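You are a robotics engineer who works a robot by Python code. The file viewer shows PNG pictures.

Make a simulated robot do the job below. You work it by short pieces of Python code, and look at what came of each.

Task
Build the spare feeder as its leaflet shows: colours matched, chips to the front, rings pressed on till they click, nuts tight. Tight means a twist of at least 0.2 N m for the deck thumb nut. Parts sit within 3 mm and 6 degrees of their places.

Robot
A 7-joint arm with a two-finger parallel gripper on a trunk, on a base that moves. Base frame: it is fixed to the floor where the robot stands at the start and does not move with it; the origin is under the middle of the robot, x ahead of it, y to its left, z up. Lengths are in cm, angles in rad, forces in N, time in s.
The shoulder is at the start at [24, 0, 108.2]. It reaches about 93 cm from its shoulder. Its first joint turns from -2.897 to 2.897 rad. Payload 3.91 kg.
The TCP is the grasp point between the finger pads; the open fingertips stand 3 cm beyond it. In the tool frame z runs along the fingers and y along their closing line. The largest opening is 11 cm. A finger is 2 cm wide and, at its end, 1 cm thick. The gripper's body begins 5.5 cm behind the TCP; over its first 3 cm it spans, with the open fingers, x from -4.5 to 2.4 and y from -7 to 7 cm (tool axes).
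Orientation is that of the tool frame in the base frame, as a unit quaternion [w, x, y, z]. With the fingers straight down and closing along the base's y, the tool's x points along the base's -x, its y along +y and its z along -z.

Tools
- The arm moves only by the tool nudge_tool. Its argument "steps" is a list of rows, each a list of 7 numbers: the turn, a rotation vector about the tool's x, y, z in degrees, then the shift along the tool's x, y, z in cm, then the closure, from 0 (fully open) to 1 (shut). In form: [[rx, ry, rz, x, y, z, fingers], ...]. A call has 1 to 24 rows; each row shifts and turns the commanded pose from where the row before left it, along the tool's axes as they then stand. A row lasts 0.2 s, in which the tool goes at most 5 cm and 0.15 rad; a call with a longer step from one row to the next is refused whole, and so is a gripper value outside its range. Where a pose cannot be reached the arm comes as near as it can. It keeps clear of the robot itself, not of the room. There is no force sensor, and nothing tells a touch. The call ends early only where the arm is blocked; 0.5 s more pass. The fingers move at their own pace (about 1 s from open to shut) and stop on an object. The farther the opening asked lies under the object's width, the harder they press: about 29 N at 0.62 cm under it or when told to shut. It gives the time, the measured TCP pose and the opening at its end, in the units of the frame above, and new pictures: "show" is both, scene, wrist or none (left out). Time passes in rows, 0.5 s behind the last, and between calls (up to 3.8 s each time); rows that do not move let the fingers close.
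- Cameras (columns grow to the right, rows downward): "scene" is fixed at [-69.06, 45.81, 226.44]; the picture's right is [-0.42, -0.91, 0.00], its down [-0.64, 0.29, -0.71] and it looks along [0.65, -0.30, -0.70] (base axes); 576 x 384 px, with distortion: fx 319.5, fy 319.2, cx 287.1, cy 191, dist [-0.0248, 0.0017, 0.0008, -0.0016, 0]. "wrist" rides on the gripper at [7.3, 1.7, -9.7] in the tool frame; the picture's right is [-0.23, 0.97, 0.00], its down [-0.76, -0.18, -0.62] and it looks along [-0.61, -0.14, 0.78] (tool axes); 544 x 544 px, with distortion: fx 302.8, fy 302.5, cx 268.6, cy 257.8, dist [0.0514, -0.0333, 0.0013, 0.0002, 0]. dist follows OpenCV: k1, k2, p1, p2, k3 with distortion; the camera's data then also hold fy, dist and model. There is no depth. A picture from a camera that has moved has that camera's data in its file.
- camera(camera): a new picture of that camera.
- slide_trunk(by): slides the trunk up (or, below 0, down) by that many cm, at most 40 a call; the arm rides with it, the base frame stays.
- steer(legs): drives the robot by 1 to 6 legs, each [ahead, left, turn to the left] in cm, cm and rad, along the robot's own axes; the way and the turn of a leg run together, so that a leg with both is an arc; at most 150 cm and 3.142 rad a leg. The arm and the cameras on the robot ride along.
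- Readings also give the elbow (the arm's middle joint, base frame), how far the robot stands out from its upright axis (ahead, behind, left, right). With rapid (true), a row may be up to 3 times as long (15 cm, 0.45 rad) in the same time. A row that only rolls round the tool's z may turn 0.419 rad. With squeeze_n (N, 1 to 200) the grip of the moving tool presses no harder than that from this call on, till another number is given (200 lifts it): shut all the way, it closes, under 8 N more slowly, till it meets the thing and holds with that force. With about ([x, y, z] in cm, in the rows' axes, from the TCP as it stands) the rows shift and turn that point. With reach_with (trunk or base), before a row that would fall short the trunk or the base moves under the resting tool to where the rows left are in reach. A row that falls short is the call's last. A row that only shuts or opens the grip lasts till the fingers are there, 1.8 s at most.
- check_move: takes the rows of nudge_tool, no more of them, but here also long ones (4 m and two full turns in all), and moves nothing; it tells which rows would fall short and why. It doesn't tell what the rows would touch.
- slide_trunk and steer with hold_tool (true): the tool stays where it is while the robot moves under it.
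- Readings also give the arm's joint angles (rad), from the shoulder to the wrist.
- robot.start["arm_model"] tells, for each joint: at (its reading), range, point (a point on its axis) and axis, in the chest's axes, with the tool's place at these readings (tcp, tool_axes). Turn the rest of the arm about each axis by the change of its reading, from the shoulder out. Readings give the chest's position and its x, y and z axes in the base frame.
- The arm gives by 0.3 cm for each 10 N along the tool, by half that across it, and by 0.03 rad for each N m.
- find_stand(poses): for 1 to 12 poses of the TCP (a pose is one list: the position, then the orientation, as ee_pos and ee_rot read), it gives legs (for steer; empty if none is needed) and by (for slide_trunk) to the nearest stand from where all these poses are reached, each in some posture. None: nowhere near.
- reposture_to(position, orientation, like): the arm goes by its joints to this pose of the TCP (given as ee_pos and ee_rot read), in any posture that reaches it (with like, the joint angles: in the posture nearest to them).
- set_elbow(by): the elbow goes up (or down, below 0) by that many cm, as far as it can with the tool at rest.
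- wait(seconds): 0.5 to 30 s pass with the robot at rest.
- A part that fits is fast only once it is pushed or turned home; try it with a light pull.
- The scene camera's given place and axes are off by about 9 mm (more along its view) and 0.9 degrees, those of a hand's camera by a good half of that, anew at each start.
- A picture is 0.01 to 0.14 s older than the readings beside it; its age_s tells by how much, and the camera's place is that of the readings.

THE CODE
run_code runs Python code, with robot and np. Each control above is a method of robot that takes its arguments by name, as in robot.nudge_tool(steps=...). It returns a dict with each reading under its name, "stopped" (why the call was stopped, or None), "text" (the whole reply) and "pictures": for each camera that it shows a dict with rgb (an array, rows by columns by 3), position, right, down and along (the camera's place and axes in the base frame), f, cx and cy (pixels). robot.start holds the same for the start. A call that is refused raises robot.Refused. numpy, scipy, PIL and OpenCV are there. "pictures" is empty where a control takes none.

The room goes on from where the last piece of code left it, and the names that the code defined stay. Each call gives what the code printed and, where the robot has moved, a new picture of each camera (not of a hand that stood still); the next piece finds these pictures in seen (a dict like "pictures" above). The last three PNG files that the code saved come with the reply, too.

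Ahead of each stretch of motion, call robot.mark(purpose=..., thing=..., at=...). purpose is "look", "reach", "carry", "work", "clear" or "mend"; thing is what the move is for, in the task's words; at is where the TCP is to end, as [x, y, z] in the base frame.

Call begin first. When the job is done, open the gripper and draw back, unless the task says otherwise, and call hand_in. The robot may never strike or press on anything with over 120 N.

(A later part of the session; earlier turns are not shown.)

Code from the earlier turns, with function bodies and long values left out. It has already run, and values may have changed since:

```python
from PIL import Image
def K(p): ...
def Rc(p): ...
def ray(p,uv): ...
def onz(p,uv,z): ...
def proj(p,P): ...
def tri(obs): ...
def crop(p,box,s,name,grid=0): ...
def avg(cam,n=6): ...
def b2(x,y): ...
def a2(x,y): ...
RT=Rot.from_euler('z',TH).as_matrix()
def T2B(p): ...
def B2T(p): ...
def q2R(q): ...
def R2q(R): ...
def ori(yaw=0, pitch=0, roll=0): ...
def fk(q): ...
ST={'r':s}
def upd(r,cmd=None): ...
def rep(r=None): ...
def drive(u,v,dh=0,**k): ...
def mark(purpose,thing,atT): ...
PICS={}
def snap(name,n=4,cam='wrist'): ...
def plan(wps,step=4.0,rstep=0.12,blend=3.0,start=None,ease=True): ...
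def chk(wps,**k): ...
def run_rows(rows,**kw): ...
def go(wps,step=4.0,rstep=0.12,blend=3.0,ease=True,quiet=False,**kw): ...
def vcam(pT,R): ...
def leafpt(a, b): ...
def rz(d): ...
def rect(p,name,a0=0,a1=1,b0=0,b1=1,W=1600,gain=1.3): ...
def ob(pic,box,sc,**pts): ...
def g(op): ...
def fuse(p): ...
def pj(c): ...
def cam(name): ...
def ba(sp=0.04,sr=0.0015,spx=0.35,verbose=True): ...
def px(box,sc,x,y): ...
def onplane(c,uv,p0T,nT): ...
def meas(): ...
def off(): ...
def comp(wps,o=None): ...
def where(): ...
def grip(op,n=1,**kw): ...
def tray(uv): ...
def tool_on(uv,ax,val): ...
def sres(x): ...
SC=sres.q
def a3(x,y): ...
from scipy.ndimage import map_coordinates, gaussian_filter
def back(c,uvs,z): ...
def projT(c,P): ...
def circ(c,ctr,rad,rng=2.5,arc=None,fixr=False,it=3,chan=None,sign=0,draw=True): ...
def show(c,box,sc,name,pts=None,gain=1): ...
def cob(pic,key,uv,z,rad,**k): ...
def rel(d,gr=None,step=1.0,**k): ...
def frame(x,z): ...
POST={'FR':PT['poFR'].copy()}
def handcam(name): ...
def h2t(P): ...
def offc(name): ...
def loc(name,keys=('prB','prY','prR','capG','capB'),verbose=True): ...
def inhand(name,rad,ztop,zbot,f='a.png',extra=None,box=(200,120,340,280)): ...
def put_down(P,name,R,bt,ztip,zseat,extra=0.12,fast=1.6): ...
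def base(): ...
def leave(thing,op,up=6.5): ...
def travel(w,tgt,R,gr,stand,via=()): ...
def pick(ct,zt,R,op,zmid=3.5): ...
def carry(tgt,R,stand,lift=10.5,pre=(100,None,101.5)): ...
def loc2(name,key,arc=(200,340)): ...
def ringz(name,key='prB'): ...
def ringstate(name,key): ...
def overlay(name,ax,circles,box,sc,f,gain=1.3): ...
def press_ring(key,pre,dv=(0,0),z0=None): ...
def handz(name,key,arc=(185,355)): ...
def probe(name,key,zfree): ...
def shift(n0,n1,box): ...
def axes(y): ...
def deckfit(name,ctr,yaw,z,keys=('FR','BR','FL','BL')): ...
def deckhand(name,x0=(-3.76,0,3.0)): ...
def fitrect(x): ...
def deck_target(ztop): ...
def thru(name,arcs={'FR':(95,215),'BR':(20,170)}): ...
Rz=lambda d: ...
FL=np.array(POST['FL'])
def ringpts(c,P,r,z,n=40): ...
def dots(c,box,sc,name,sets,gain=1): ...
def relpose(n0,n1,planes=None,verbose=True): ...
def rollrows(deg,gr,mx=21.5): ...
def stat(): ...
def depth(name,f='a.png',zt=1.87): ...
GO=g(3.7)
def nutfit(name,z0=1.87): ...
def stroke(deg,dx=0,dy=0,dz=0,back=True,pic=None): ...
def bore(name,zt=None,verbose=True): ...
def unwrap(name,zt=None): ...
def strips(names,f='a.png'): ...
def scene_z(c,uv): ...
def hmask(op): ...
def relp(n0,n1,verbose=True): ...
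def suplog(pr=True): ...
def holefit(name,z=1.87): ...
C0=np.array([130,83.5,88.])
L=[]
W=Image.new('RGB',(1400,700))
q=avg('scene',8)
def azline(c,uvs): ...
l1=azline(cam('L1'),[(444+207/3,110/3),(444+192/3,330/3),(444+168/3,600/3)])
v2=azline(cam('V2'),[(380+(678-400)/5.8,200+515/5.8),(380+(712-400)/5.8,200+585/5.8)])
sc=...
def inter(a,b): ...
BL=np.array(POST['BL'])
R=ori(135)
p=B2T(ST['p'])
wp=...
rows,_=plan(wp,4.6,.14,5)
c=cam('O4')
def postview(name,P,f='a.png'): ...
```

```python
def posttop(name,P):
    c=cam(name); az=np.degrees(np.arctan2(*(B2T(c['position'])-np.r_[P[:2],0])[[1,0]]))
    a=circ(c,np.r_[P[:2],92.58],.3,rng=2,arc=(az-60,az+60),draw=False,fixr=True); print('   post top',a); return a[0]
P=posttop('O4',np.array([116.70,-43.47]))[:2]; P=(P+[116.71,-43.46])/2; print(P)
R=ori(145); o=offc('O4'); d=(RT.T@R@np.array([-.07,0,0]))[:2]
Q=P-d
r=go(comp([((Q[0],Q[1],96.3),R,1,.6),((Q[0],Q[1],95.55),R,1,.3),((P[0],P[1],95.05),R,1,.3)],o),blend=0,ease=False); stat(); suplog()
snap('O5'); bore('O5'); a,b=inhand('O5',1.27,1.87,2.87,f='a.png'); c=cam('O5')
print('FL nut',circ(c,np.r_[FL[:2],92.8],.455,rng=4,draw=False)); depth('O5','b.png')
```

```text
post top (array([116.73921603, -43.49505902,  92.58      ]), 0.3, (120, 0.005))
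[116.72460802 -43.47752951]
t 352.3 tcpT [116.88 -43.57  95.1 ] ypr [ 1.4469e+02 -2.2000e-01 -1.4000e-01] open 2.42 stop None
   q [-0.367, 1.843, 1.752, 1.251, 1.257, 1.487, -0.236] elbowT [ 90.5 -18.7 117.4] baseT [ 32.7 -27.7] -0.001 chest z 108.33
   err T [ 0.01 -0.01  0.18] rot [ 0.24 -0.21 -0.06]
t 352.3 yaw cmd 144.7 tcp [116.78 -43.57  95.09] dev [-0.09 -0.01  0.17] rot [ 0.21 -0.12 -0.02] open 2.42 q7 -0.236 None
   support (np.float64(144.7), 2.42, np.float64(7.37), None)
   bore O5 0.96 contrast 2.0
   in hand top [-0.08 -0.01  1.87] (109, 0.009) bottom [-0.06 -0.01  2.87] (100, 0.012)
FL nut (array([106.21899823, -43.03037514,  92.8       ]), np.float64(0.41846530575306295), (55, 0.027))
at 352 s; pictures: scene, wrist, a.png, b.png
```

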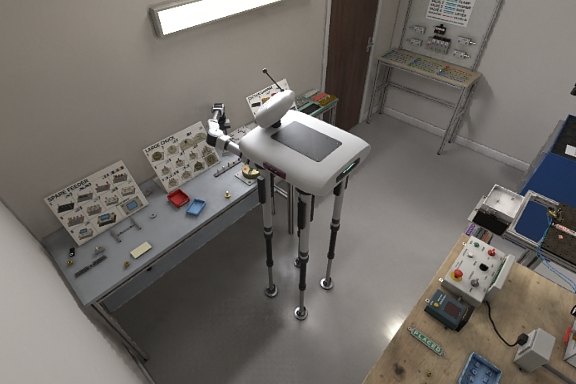

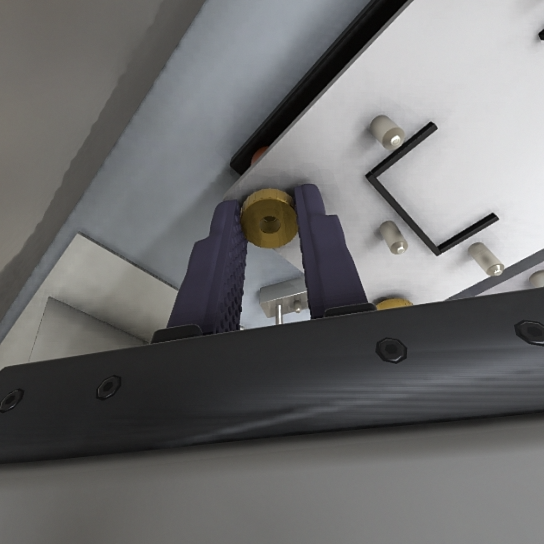

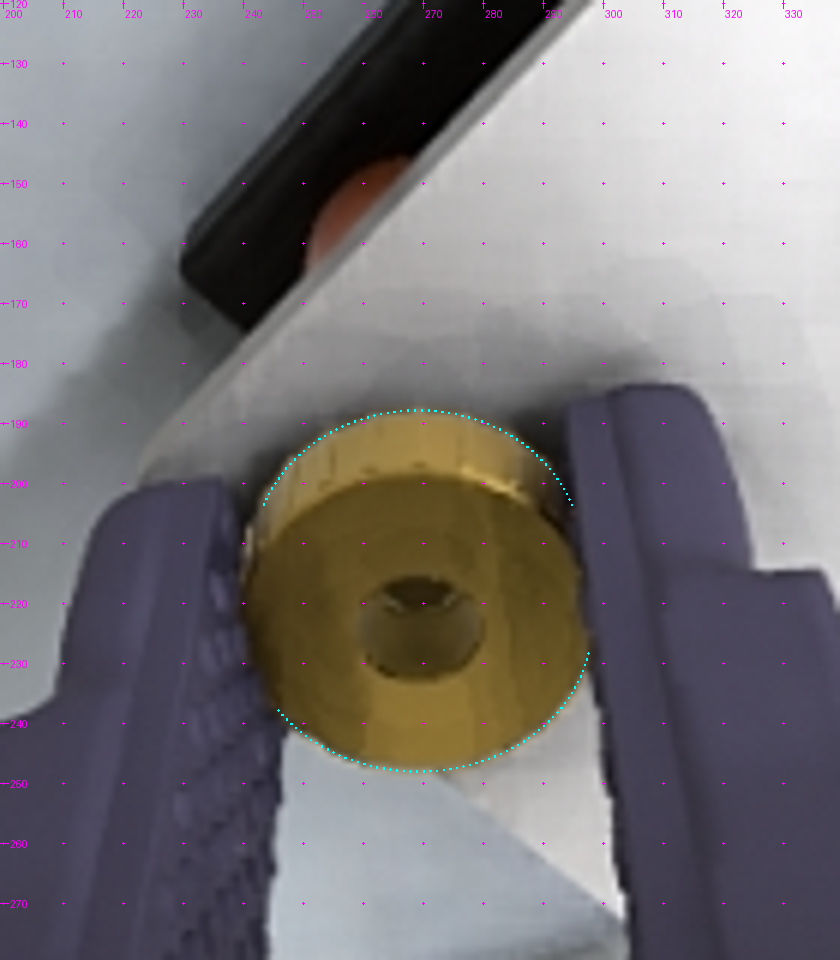

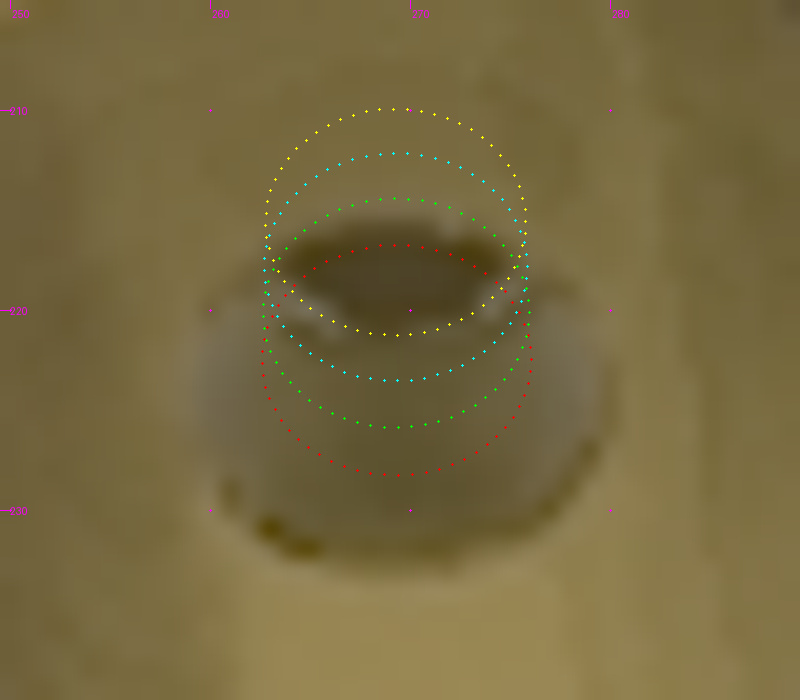

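```python
mark('work','deck thumb nut',(BL[0],BL[1],94.65))
print(robot.check_move(steps=[[0,0,0,0,0,.18,1]]+rollrows(175,1))['text'])
r=run_rows([[0,0,0,0,0,.18,1]]+rollrows(175,1)); stat(); suplog(); snap('O6'); bore('O6'); inhand('O6',1.27,1.87,2.87,f='a.png'); depth('O6','b.png')
r=run_rows([[0,0,0,0,0,0,GO]]+rollrows(-180,GO)); stat(); suplog(); snap('O7'); nutfit('O7'); holefit('O7'); depth('O7','c.png'); print(r['joint angles'],B2T(r['elbow']))
```

```text
every row is in reach
t 354.9 yaw cmd -30.3 tcp [116.82 -43.64  94.99] dev [-0.05 -0.08  0.25] rot [-0.2  -0.16  0.05] open 2.41 q7 2.793 None
   support (np.float64(-30.2), 2.41, np.float64(5.04), None)
   bore O6 0.76 contrast 2.3
   in hand top [-0.08  0.    1.87] (114, 0.007) bottom [-0.07 -0.01  2.87] (98, 0.011)
t 358.0 yaw cmd 149.7 tcp [116.74 -43.51  94.95] dev [-0.13  0.05  0.21] rot [ 0.22 -0.12  0.14] open 3.75 q7 -0.321 None
   support (np.float64(149.9), 3.75, np.float64(8.12), None)
   nut top (tool) [-0.005  0.013  1.648] 1.27 (101, 0.009)
   hole (tool) [-0.136  0.01   1.87 ] 0.465 (113, 0.009)
[-0.365, 1.847, 1.761, 1.25, 1.25, 1.482, -0.321] [ 90.46557478 -18.80242219 117.61      ]
at 358 s; pictures: scene, wrist, a.png, b.png, c.png
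```

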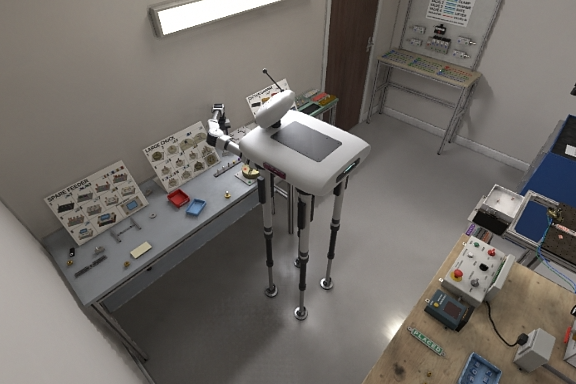

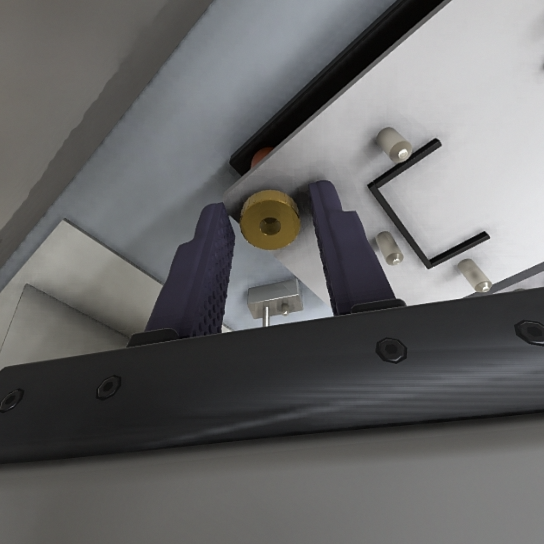

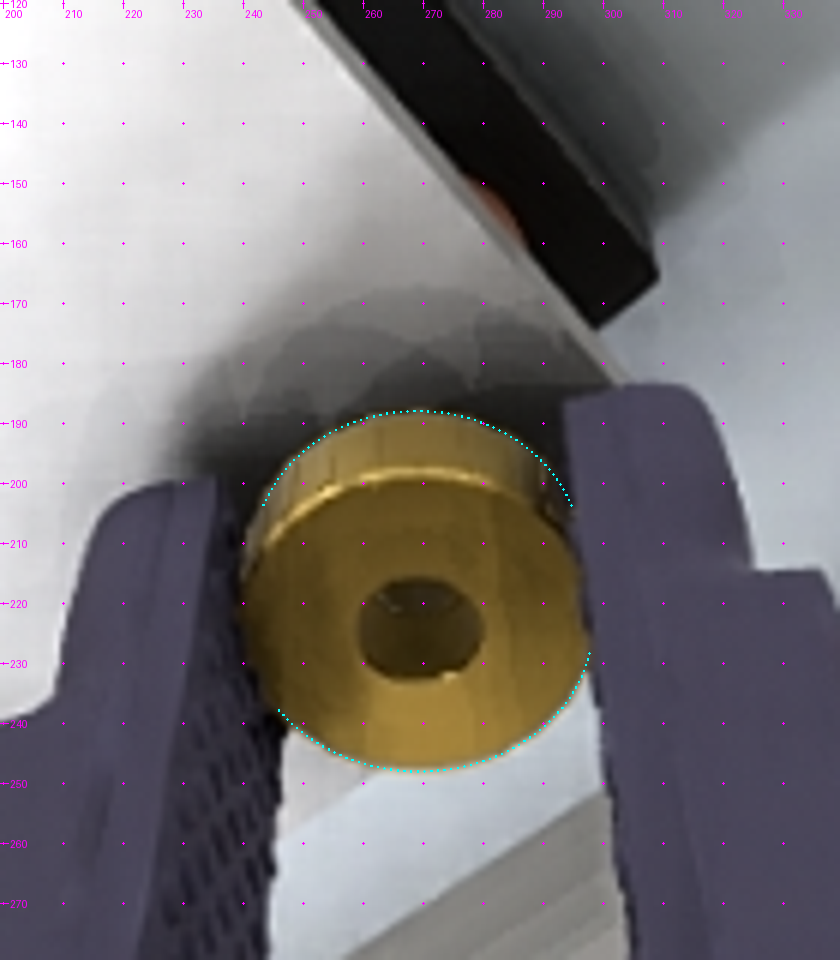

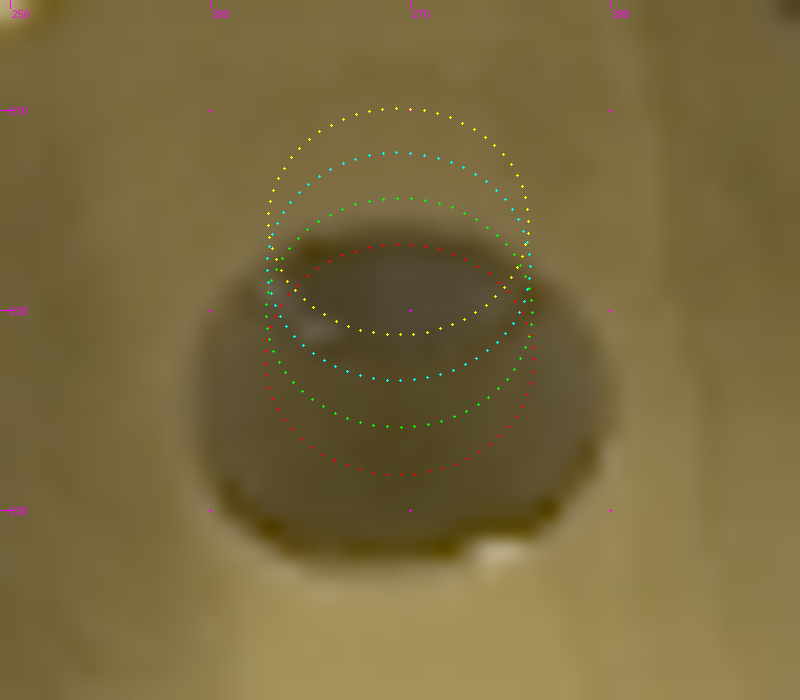

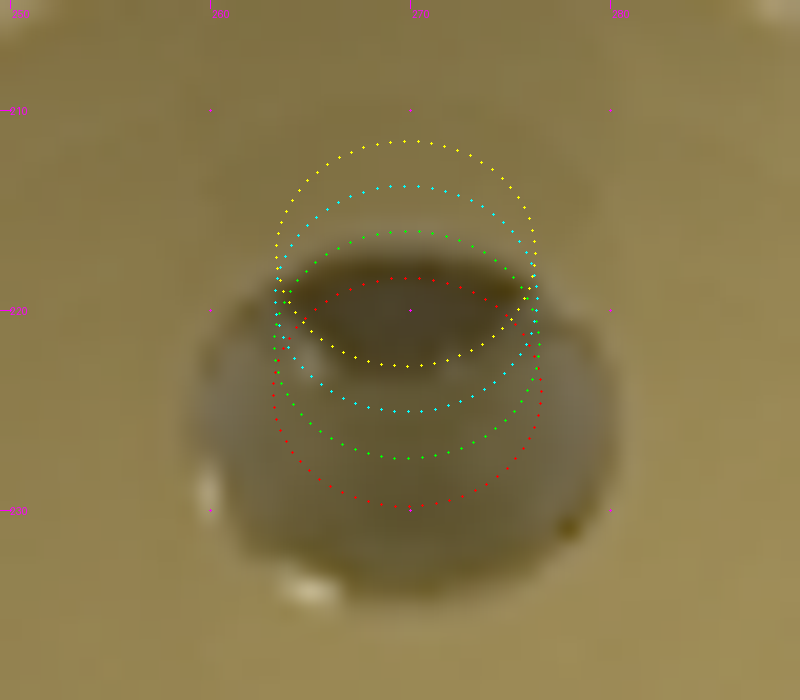

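```python
def roll2(deg,gr,shift=(0,0,0),mx=23.5):
    s=np.sign(deg); n=int(np.ceil((abs(deg)-18)/mx)); mid=(abs(deg)-18)/n
    return [[0,0,float(8*s),*map(float,shift),gr]]+[[0,0,float(mid*s),0,0,0,gr]]*n+[[0,0,float(10*s),0,0,0,gr]]
def spin(deg,n,dz=0.0,first=(0,0)):
    """n ratchet strokes: shut, turn, open, wind back"""
    rows=[]
    for i in range(n):
        rows+=[[0,0,0,0,0,0,1]]+roll2(deg,1,(first[0]*(i==0),first[1]*(i==0),dz))+[[0,0,0,0,0,0,GO]]+roll2(-deg,GO)
    per=len(rows)//n; k=max(1,24//per)*per
    for i in range(0,len(rows),k):
        r=run_rows(rows[i:i+k])
        if r['stopped']: raise RuntimeError('stopped')
    stat(); return r
r=spin(180,4,dz=.04); snap('O8',8); nutfit('O8'); holefit('O8',1.75); relp('O7','O8'); depth('O8','a.png'); print(r['joint angles'],B2T(r['elbow']))
```

```text
t 379.3 yaw cmd 149.7 tcp [116.74 -43.41  94.79] dev [-0.13  0.15  0.21] rot [ 0.04 -0.25  0.03] open 3.75 q7 -0.33 None
   nut top (tool) [0.036 0.058 1.755] 1.27 (98, 0.008)
   hole (tool) [0.041 0.074 1.75 ] 0.464 (103, 0.009)
O7 O8 shift [-0.021  0.081 -0.11 ] turn [-0.279 -0.361 -0.013] 37 0.17
[-0.375, 1.82, 1.728, 1.26, 1.288, 1.496, -0.33] [ 90.50687547 -18.41564803 116.9       ]
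at 379 s; pictures: scene, wrist, a.png
```

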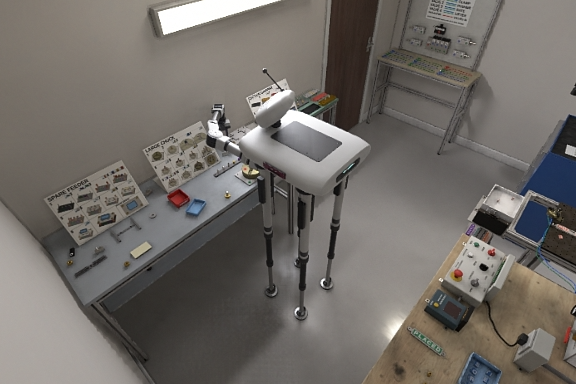

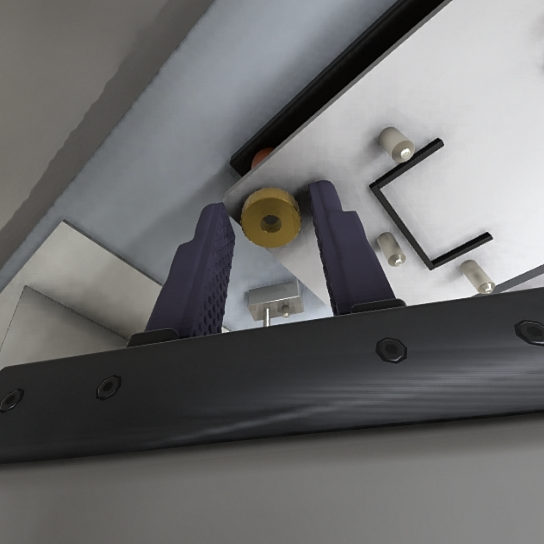

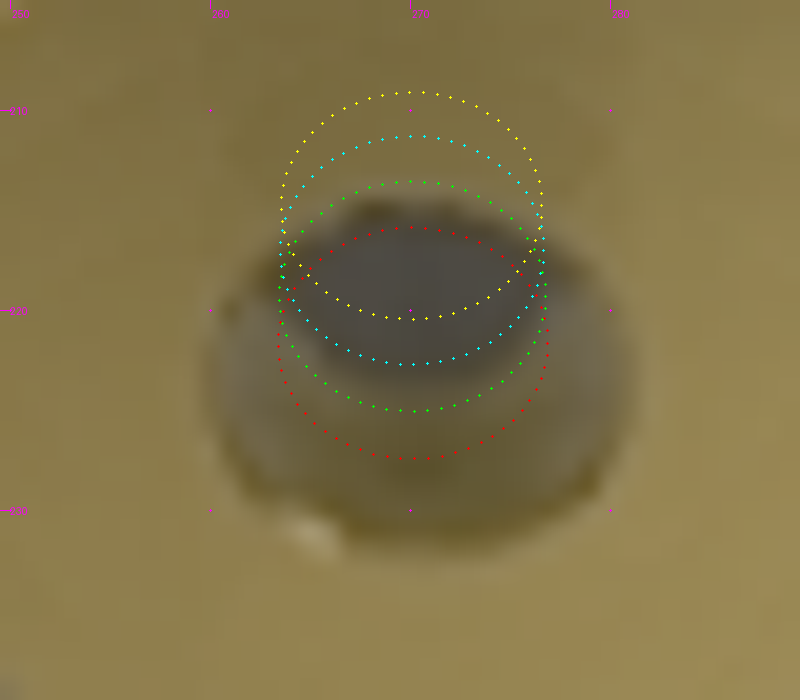

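```python
def bore2(name,zt=1.85):
    """depth of the post's tip under the nut's top, by colour (steel against brass)"""
    h=handcam(name); a,ra,qa=circ(h,[0,0,-zt],1.27,rng=4,arc=(-70,70),fixr=True,draw=False)
    ds=np.linspace(0,1.0,101); U=np.radians(np.linspace(-30,30,13))+np.arctan2(*(a-h['position']@RT)[[1,0]])
    im=gaussian_filter(h['rgb'].astype(float),(.4,.4,0)); img=im[...,2]/(im[...,0]+8); v=[]
    for d in ds:
        uv=projT(h,np.c_[a[0]+.3*np.cos(U),a[1]+.3*np.sin(U),0*U-zt-d]); v.append(map_coordinates(img,[uv[:,1],uv[:,0]],order=3).mean())
    v=np.array(v); gr=v[10:]-v[:-10]; j=gr.argmax(); print('   bore2',name,round(ds[5:-5][j],3),round(gr[j],2)); return ds[5:-5][j]
for n in ['N9','N10','N11','N12','N13','N14','N16','N17','N18','O6','O7','O8']: bore2(n)
r=spin(180,3,dz=.03,first=(.03,.06)); snap('O9',8); nutfit('O9'); bore2('O9')
r=run_rows([[0,0,0,0,0,0,1]]+roll2(180,1)); stat(); snap('O10',10); bore2('O10'); depth('O10','a.png')
```

```text
bore2 N9 0.68 0.38
   bore2 N10 0.51 0.42
   bore2 N11 0.38 0.45
   bore2 N12 0.26 0.45
   bore2 N13 0.26 0.2
   bore2 N14 0.21 0.46
   bore2 N16 0.25 0.28
   bore2 N17 0.27 0.3
   bore2 N18 0.26 0.29
   bore2 O6 0.74 0.07
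   bore2 O7 0.92 0.04
   bore2 O8 0.6 0.1
t 395.5 yaw cmd 149.7 tcp [116.84 -43.61  94.63] dev [-0.03  0.01  0.14] rot [ 0.09 -0.09  0.19] open 3.75 q7 -0.328 None
   nut top (tool) [-0.056  0.014  1.819] 1.27 (92, 0.01)
   bore2 O9 0.26 0.18
t 398.4 yaw cmd -30.3 tcp [116.82 -43.65  94.71] dev [-0.04 -0.02  0.22] rot [-0.02 -0.12  0.42] open 2.46 q7 2.786 None
   bore2 O10 0.27 0.27
at 398 s; pictures: scene, wrist, a.png
```

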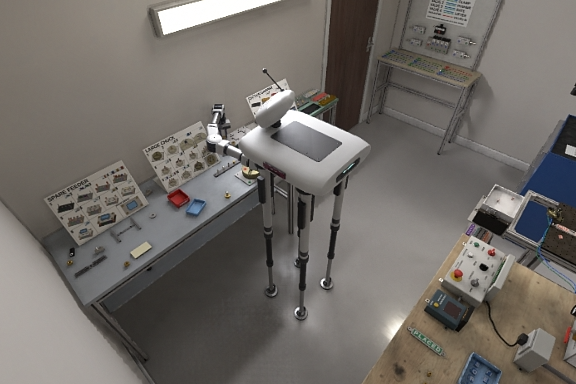

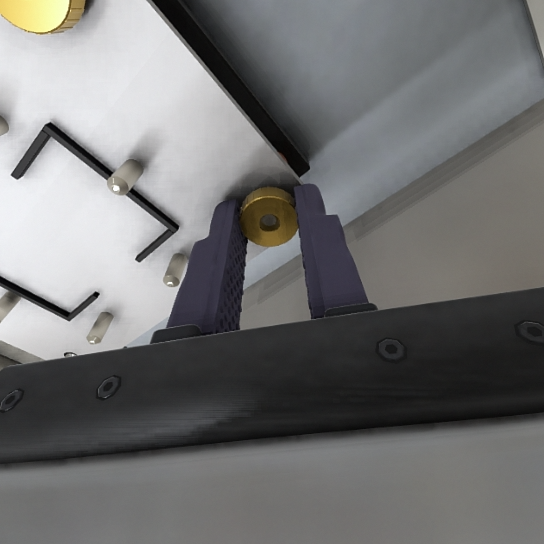

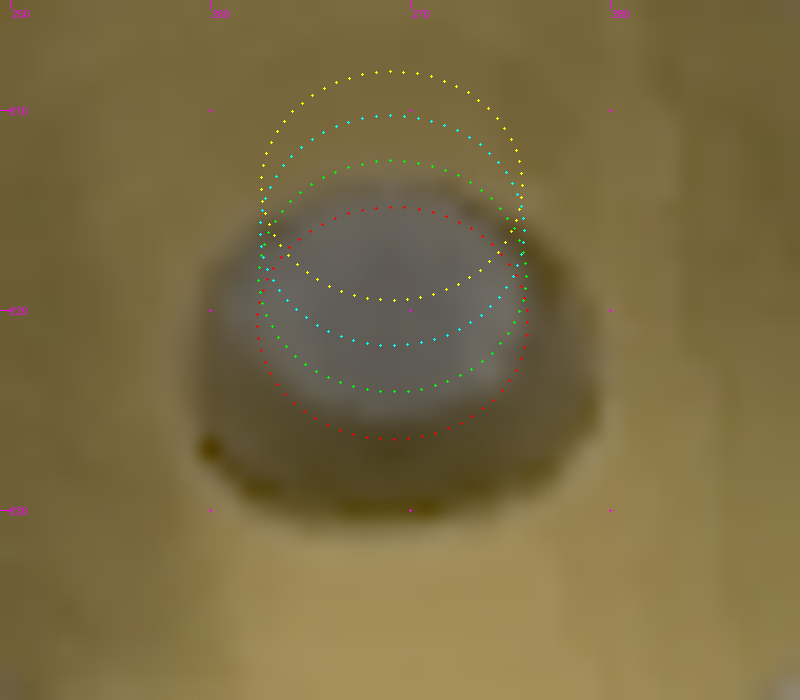

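```python
r=run_rows([[0,0,1.25,0,0,0,1]]*6); stat(); snap('O11',10); print(r['joint angles'])
x=relp('O10','O11'); strips(['O6','O10','O11'])
```

```text
t 399.8 yaw cmd -37.8 tcp [116.85 -43.64  94.7 ] dev [-0.02 -0.02  0.21] rot [ 0.03 -0.21  0.27] open 2.48 q7 2.916 None
[-0.379, 1.707, 1.574, 1.251, 1.438, 1.606, 2.916]
O10 O11 shift [ 0.059  0.037 -0.042] turn [-0.276  0.155 -7.494] 45 0.75
at 400 s; pictures: scene, wrist, a.png
```

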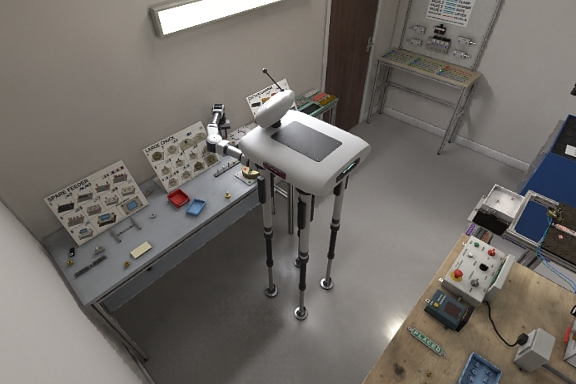

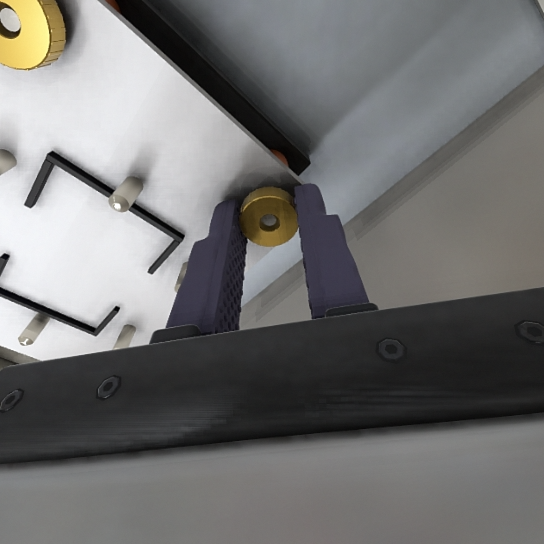

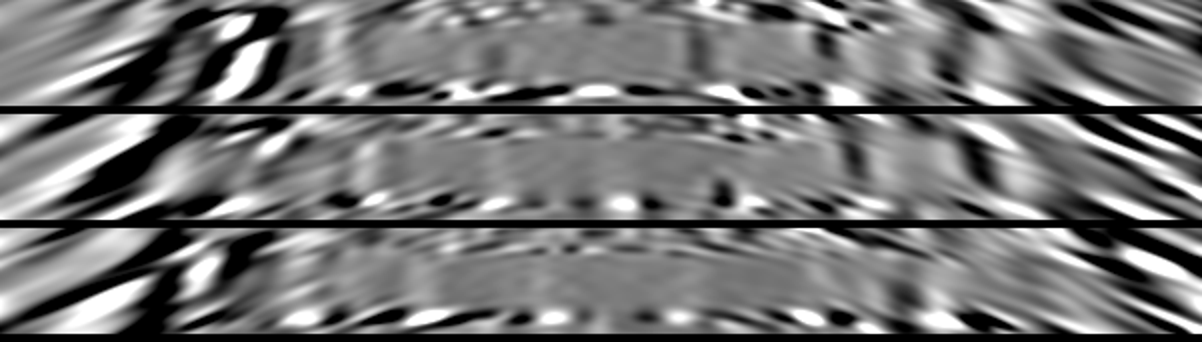

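```python
r=run_rows([[0,0,0,0,0,-.3,1]]*3); stat(); snap('O12',6); x=relp('O11','O12'); print('nut in hand',shift('O11','O12',(245,190,292,245)))
r=robot.wait(seconds=.5) if False else None
```

```text
t 400.8 yaw cmd -37.8 tcp [116.92 -43.71  95.  ] dev [ 0.06 -0.08 -0.39] rot [0.03 0.09 0.01] open 2.5 q7 2.923 None
O11 O12 shift [ 0.02 -0.02  0.34] turn [ 0.039  0.138 -0.689] 72 0.14
nut in hand [-0.09 -4.42]
at 401 s; pictures: scene, wrist
```

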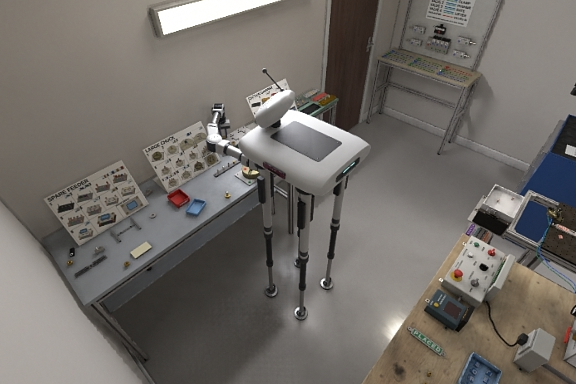

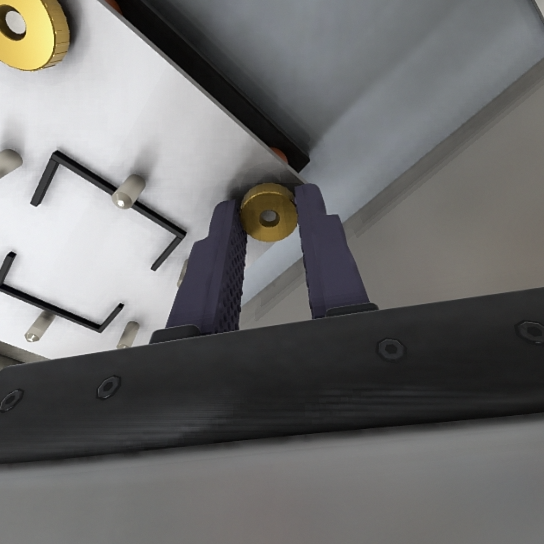

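```python
p=B2T(ST['p']); mark('clear','deck thumb nut',p+[0,0,5]); grip(4.4); stat(); snap('O13',6); print(ST['r']['joint angles']); relp('O11','O13'); relp('O12','O13'); bore2('O13',2.6)
print(PICS['O11']['q'],PICS['O12']['q'],PICS['O13']['q'])
print(PICS['N17']['q'],PICS['N18']['q'])
print(robot.start['text'])
```

```text
grip 4.39 t 401.7
t 401.7 yaw cmd -37.8 tcp [116.83 -43.7   95.58] dev [-0.03 -0.07  0.19] rot [ 0.02 -0.13  0.09] open 4.39 q7 2.923 None
[-0.377, 1.719, 1.564, 1.248, 1.431, 1.618, 2.923]
O11 O13 shift [-0.007 -0.062  0.977] turn [-0.031 -0.006 -0.634] 66 0.43
O12 O13 shift [-0.036 -0.04   0.655] turn [ 0.005 -0.158  0.103] 64 0.31
   bore2 O13 0.22 0.38
[-0.379, 1.707, 1.574, 1.251, 1.438, 1.606, 2.916] [-0.379, 1.714, 1.569, 1.25, 1.435, 1.614, 2.923] [-0.377, 1.719, 1.564, 1.248, 1.431, 1.618, 2.923]
[-0.564, 1.665, 1.459, 1.707, 1.459, 1.669, 1.799] [-0.562, 1.665, 1.459, 1.707, 1.459, 1.669, 1.803]
clock: 0.0
ee_pos: [62.83, -15.14, 112.91]
ee_rot: [0.0, 0.0, 1.0, 0.0]
opening: 10.99
joint angles: [-0.585, 1.803, 1.059, 1.861, 1.175, 1.972, 1.724]
elbow: [54.62, 16.64, 118.12]
trunk travel left (down, up): [-59.7, 8.5]
robot x, y, heading: [-0.05, -0.24, -0.002]
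stands out: [67.3, 34.0, 34.0, 34.0]
chest position: [14.09, -0.01, 108.18]
chest axes: [[1.0, 0.0, 0.0], [0.0, 1.0, 0.0], [0.0, 0.0, 1.0]]
at 402 s; pictures: scene, wrist
```

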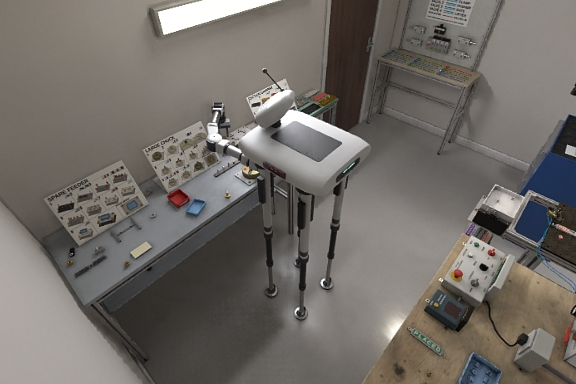

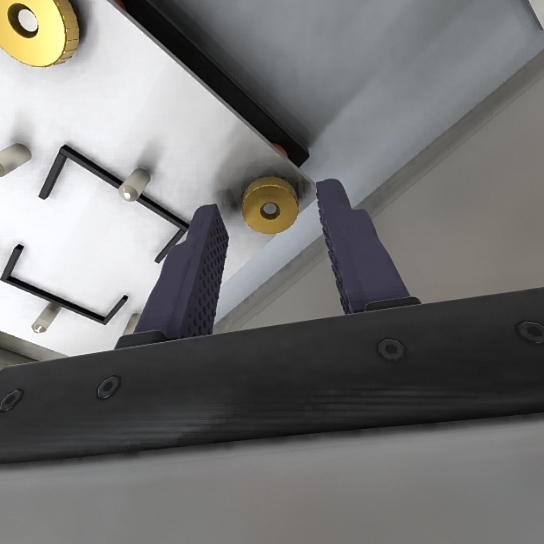

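```python
NA=np.array([77.69,56.55,86.4]); R=ori(92); p=B2T(ST['p'])
w=[(p+[0,0,4.5],ST['R'],g(4.4),3),((101,-40,101),ori(0),g(4.6)),((90,-5,100),ori(50),g(4.6))]
mark('reach','deck thumb nut',(NA[0],NA[1],88.25))
r=travel(w,(NA[0],NA[1],96.5),R,g(4.6),(32,-2)); where()
snap('P1'); c=cam('P1')
ct,rr,q=circ(c,NA,1.27,rng=8); print(ct,rr,q)
h,rh,q=circ(c,ct,.455,rng=3); print(h,rh,q)
uv=projT(c,ct)[0]; show(c,(int(uv[0])-50,int(uv[1])-50,int(uv[0])+50,int(uv[1])+50),7,'a.png')
```

```text
t 406.7 tcpT [78.04 30.84 96.6 ] ypr [ 9.208e+01 -1.600e-01  4.000e-02] open 4.6 stop None
   q [-1.834, 1.716, 1.531, 1.21, 1.447, 1.662, 2.149] elbowT [ 51.2   7.3 113.3] baseT [ 32.7 -27.7] -0.001 chest z 108.16
   err T [-0.31  0.    0.1 ] rot [-0.16  0.03  0.08]
t 409.5 tcpT [77.41 56.77 96.6 ] ypr [92.18 -0.    0.  ] open 4.6 stop None
   q [-1.836, 1.717, 1.531, 1.213, 1.449, 1.66, 2.145] elbowT [ 49.9  33.2 113.5] baseT [32.2 -2. ] -0.003 chest z 108.2
   fused [77.41 56.79 96.62] [9.228e+01 3.000e-02 3.000e-02]
[77.74844763 56.57965714 86.4       ] 1.3119206121094087 (99, 0.009)
[77.74372511 56.59342139 86.4       ] 0.4353259523353832 (120, 0.007)
at 410 s; pictures: scene, wrist, a.png
```

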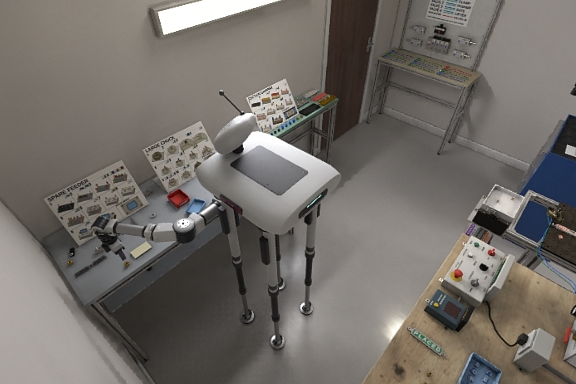

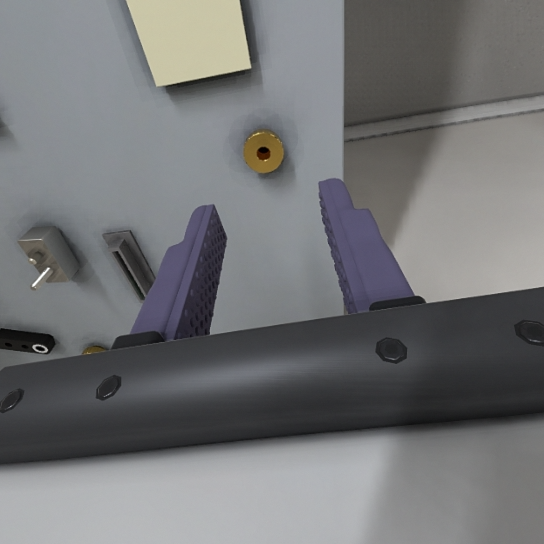

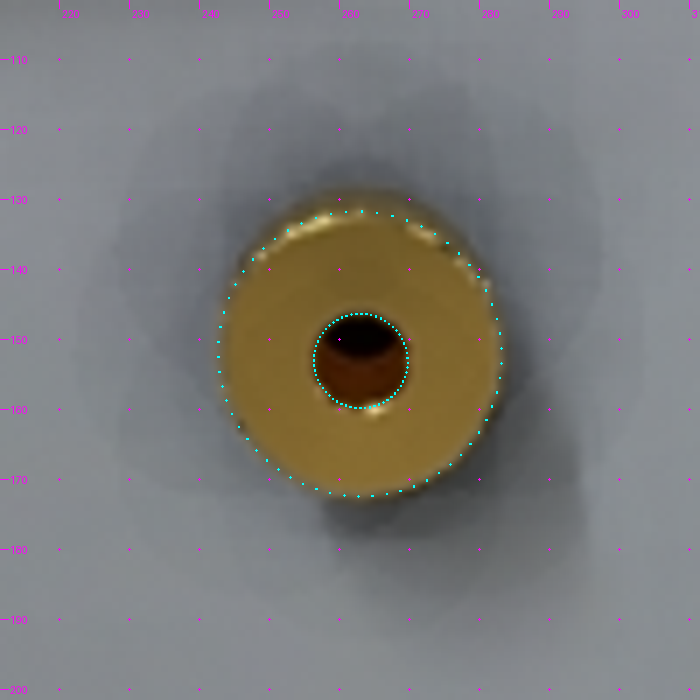

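```python
def picknut(cc,R,pic,new):
    r=go(comp([([cc[0],cc[1],90.2],R,g(4.2)),([cc[0],cc[1],88.24],R,g(4.0),1.0)],offc(pic)),step=2.5); e,_=where()
    if r['stopped']: raise RuntimeError('stopped')
    snap(new); t=nutfit(new); t2=holefit(new,e[2]-86.4)
    return t2
cA=np.array([77.745,56.59]); t=picknut(cA,R,'P1','P2')
if abs(t[0])<.12 and abs(t[1])<.25:
    grip(0); snap('P3'); a,b=inhand('P3',1.27,1.87,2.87); holefit('P3')
```

```text
t 412.0 tcpT [77.65 56.52 88.29] ypr [ 9.167e+01 -6.000e-02  1.000e-01] open 3.99 stop None
   q [-1.843, 1.611, 1.609, 1.255, 1.522, 1.548, 2.131] elbowT [ 49.8  33.8 109.3] baseT [32.2 -2. ] -0.003 chest z 108.21
   err T [-0.1  -0.05  0.07] rot [-0.03  0.13 -0.23]
   fused [77.65 56.54 88.28] [ 9.177e+01 -6.000e-02  1.200e-01]
   nut top (tool) [-0.057 -0.055  1.823] 1.27 (96, 0.008)
   hole (tool) [-0.076 -0.066  1.878] 0.459 (101, 0.005)
   grip 2.42 t 413.0
   in hand top [-0.09  0.01  1.87] (111, 0.009) bottom [-0.11  0.01  2.87] (91, 0.006)
   hole (tool) [-0.075  0.012  1.87 ] 0.463 (100, 0.009)
at 413 s; pictures: scene, wrist, a.png
```

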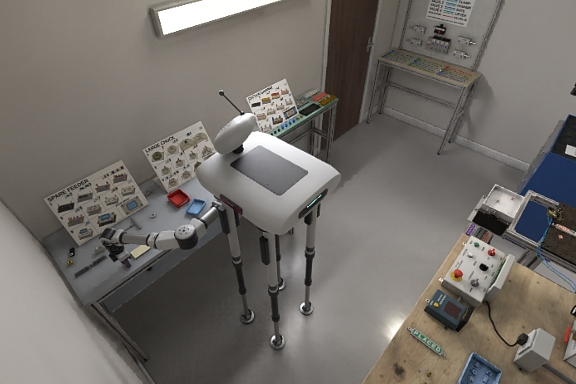

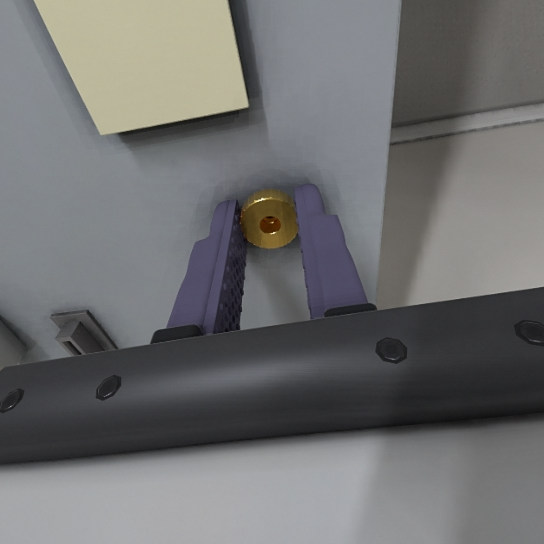

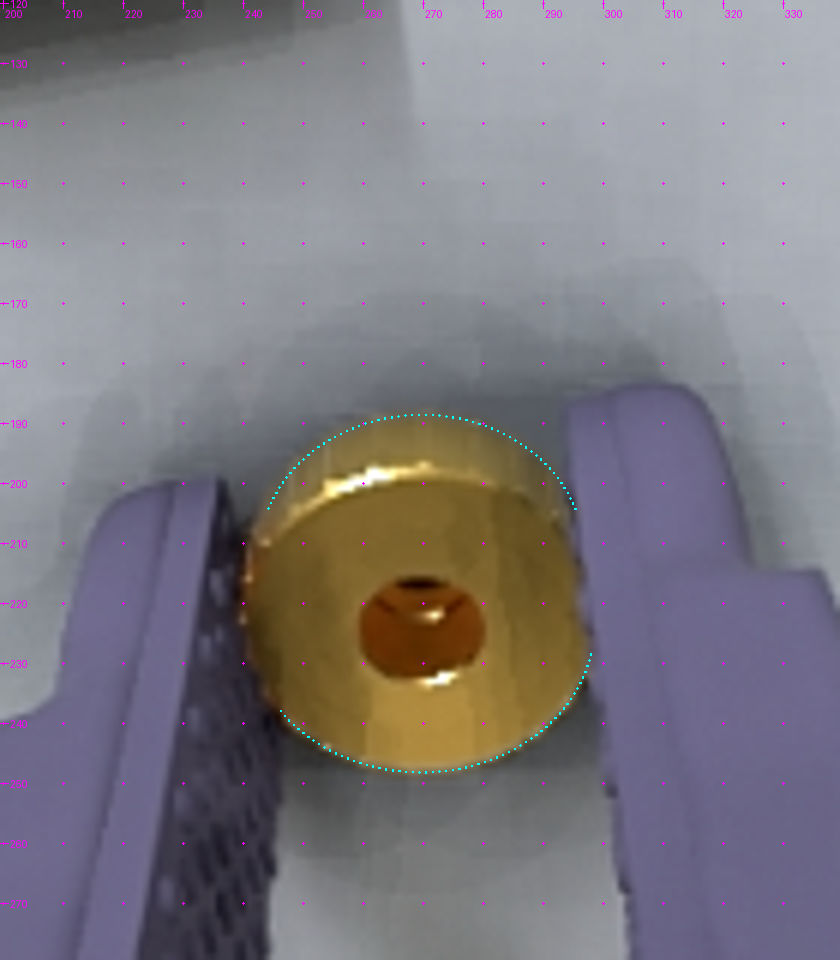

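```python
FR=np.array(POST['FR']); R=ori(106)
mark('carry','deck thumb nut',(FR[0],FR[1],95.2))
p=B2T(ST['p']); w=[(p+[0,0,3],ST['R'],1,3),(p+[3,-6,11],ST['R'],1),((92,10,101),ori(100),1)]
r=travel(w,(100,-59,101),R,1,(32.7,-24))
r=go(comp([((104.8,-61.3,99.5),R,1),((FR[0],FR[1],97.7),R,1,2)]),step=4); where(); suplog()
snap('P4'); c=cam('P4'); a,b=inhand('P4',1.27,1.87,2.87,f='b.png'); postview('P4',FR); posttop('P4',FR)
```

```text
t 418.2 tcpT [ 99.7  -37.34 101.09] ypr [1.0629e+02 6.0000e-02 1.5000e-01] open 2.42 stop None
   q [-0.094, 1.916, 1.599, 1.496, 1.223, 1.571, -0.108] elbowT [ 90.3  -2.4 120.3] baseT [32.2 -2. ] -0.003 chest z 108.4
   err T [ 0.17 -0.35  0.09] rot [0.01 0.16 0.29]
t 420.6 tcpT [100.34 -58.94 101.02] ypr [ 1.065e+02 -5.000e-02  1.000e-01] open 2.42 stop None
   q [-0.096, 1.915, 1.599, 1.496, 1.223, 1.571, -0.108] elbowT [ 90.7 -24.3 120.4] baseT [ 32.5 -23.8] 0.009 chest z 108.23
t 421.9 tcpT [105.72 -61.75  97.7 ] ypr [ 1.0588e+02  5.0000e-02 -1.0000e-01] open 2.42 stop None
   q [0.035, 1.838, 1.674, 1.236, 1.286, 1.566, 0.04] elbowT [ 91.4 -28.5 117.1] baseT [ 32.5 -23.8] 0.009 chest z 108.22
   err T [-0.06 -0.08  0.01] rot [ 0.11 -0.07 -0.14]
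   fused [105.85 -61.66  97.65] [ 1.0594e+02  2.0000e-02 -9.0000e-02]
   support (np.float64(105.9), 2.42, np.float64(5.77), np.float64(10.14))
   in hand top [-0.09  0.    1.87] (118, 0.009) bottom [-0.09 -0.    2.87] (104, 0.009)
   deck hole (array([105.73929233, -61.53210379,  91.38      ]), 0.48, (120, 0.005))
   post top (array([105.801957  , -61.61516812,  92.58      ]), 0.3, (120, 0.005))
at 422 s; pictures: scene, wrist, b.png, a.png
```

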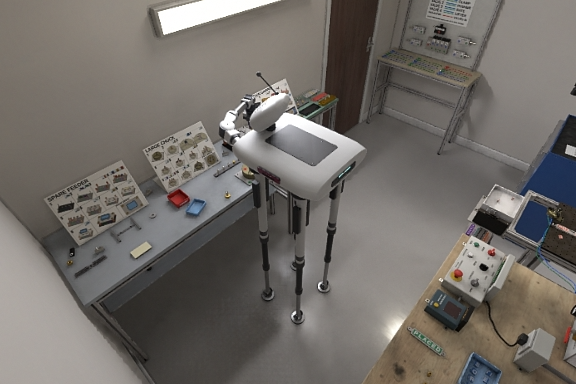

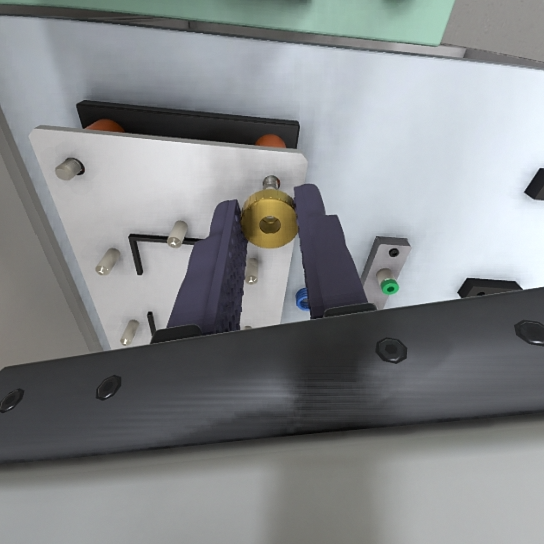

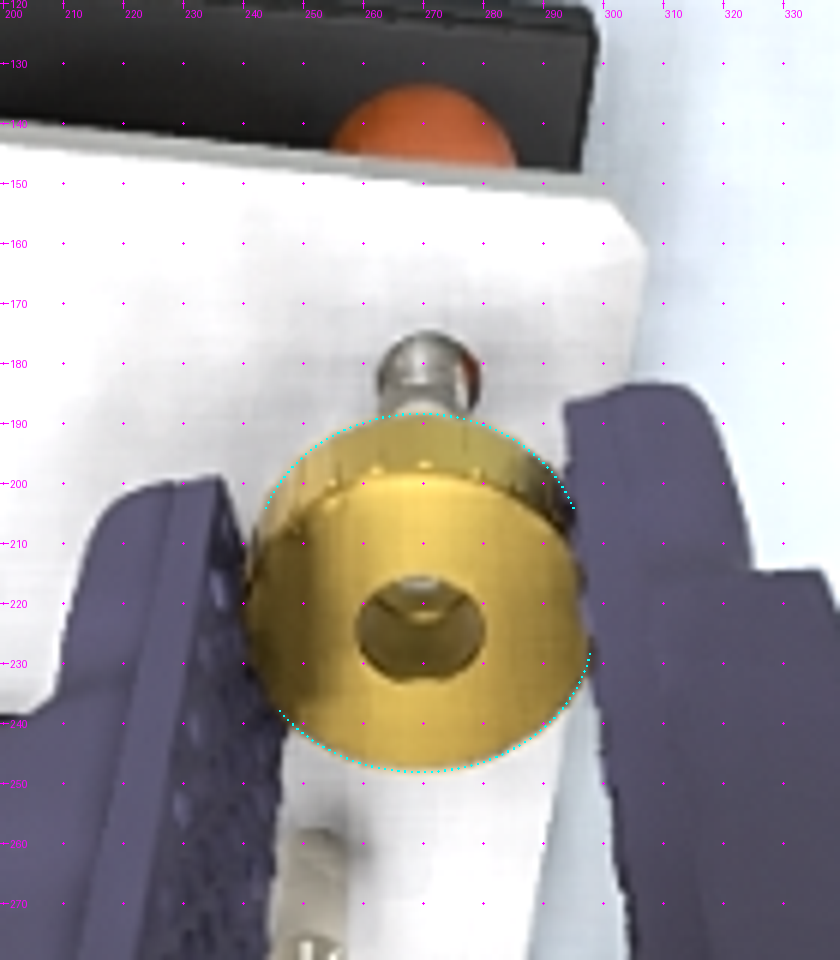

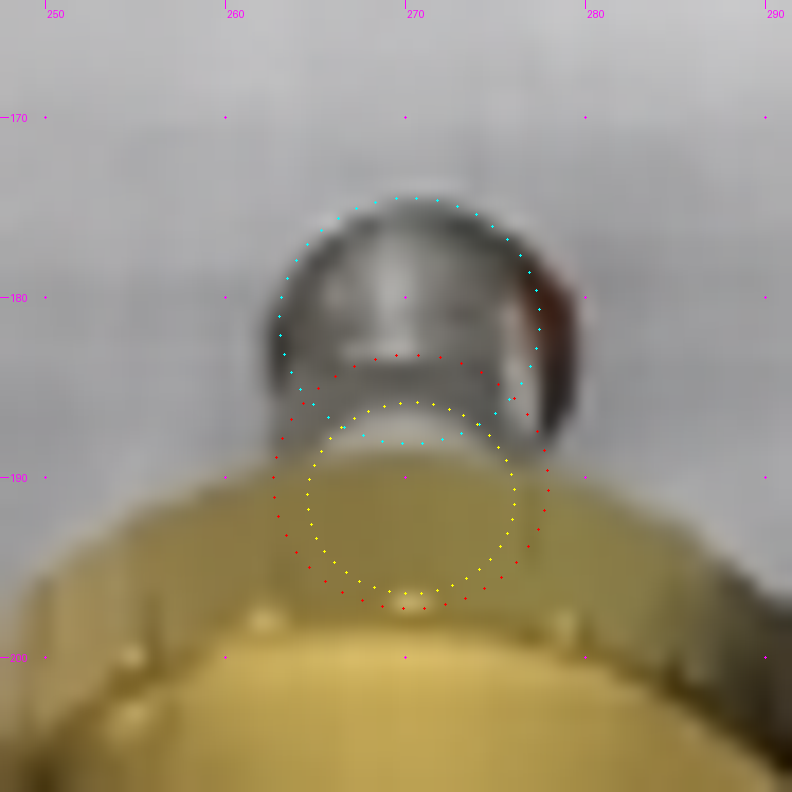

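```python
def setnut(P,R,pic,bx,new):
    o=offc(pic); d=(RT.T@R@np.array([bx,0,0]))[:2]; Q=P-d; M=P-.3*d
    r=go(comp([((Q[0],Q[1],96.3),R,1,.7),((Q[0],Q[1],95.55),R,1,.3),((M[0],M[1],94.98),R,1,.3)],o),blend=0,ease=False,quiet=True); stat(); suplog()
    snap(new,8); bore2(new); inhand(new,1.27,1.87,2.87,f='a.png'); depth(new,'b.png')
    return meas()
e,_=setnut(np.array([105.79,-61.61]),ori(108),'P4',-.08,'P5')
print(robot.check_move(steps=roll2(160,1,(0,0,.08)))['text'])
```

```text
t 423.6 yaw cmd 108.1 tcp [105.8  -61.66  95.22] dev [ 0.08 -0.01  0.2 ] rot [ 0.12 -0.2  -0.32] open 2.42 q7 -0.003 None
   support (np.float64(107.8), 2.42, np.float64(5.72), np.float64(10.04))
   bore2 P5 0.63 0.24
   in hand top [-0.06 -0.    1.87] (109, 0.013) bottom [-0.08  0.02  2.87] (99, 0.007)
every row is in reach
at 424 s; pictures: scene, wrist, a.png, b.png
```

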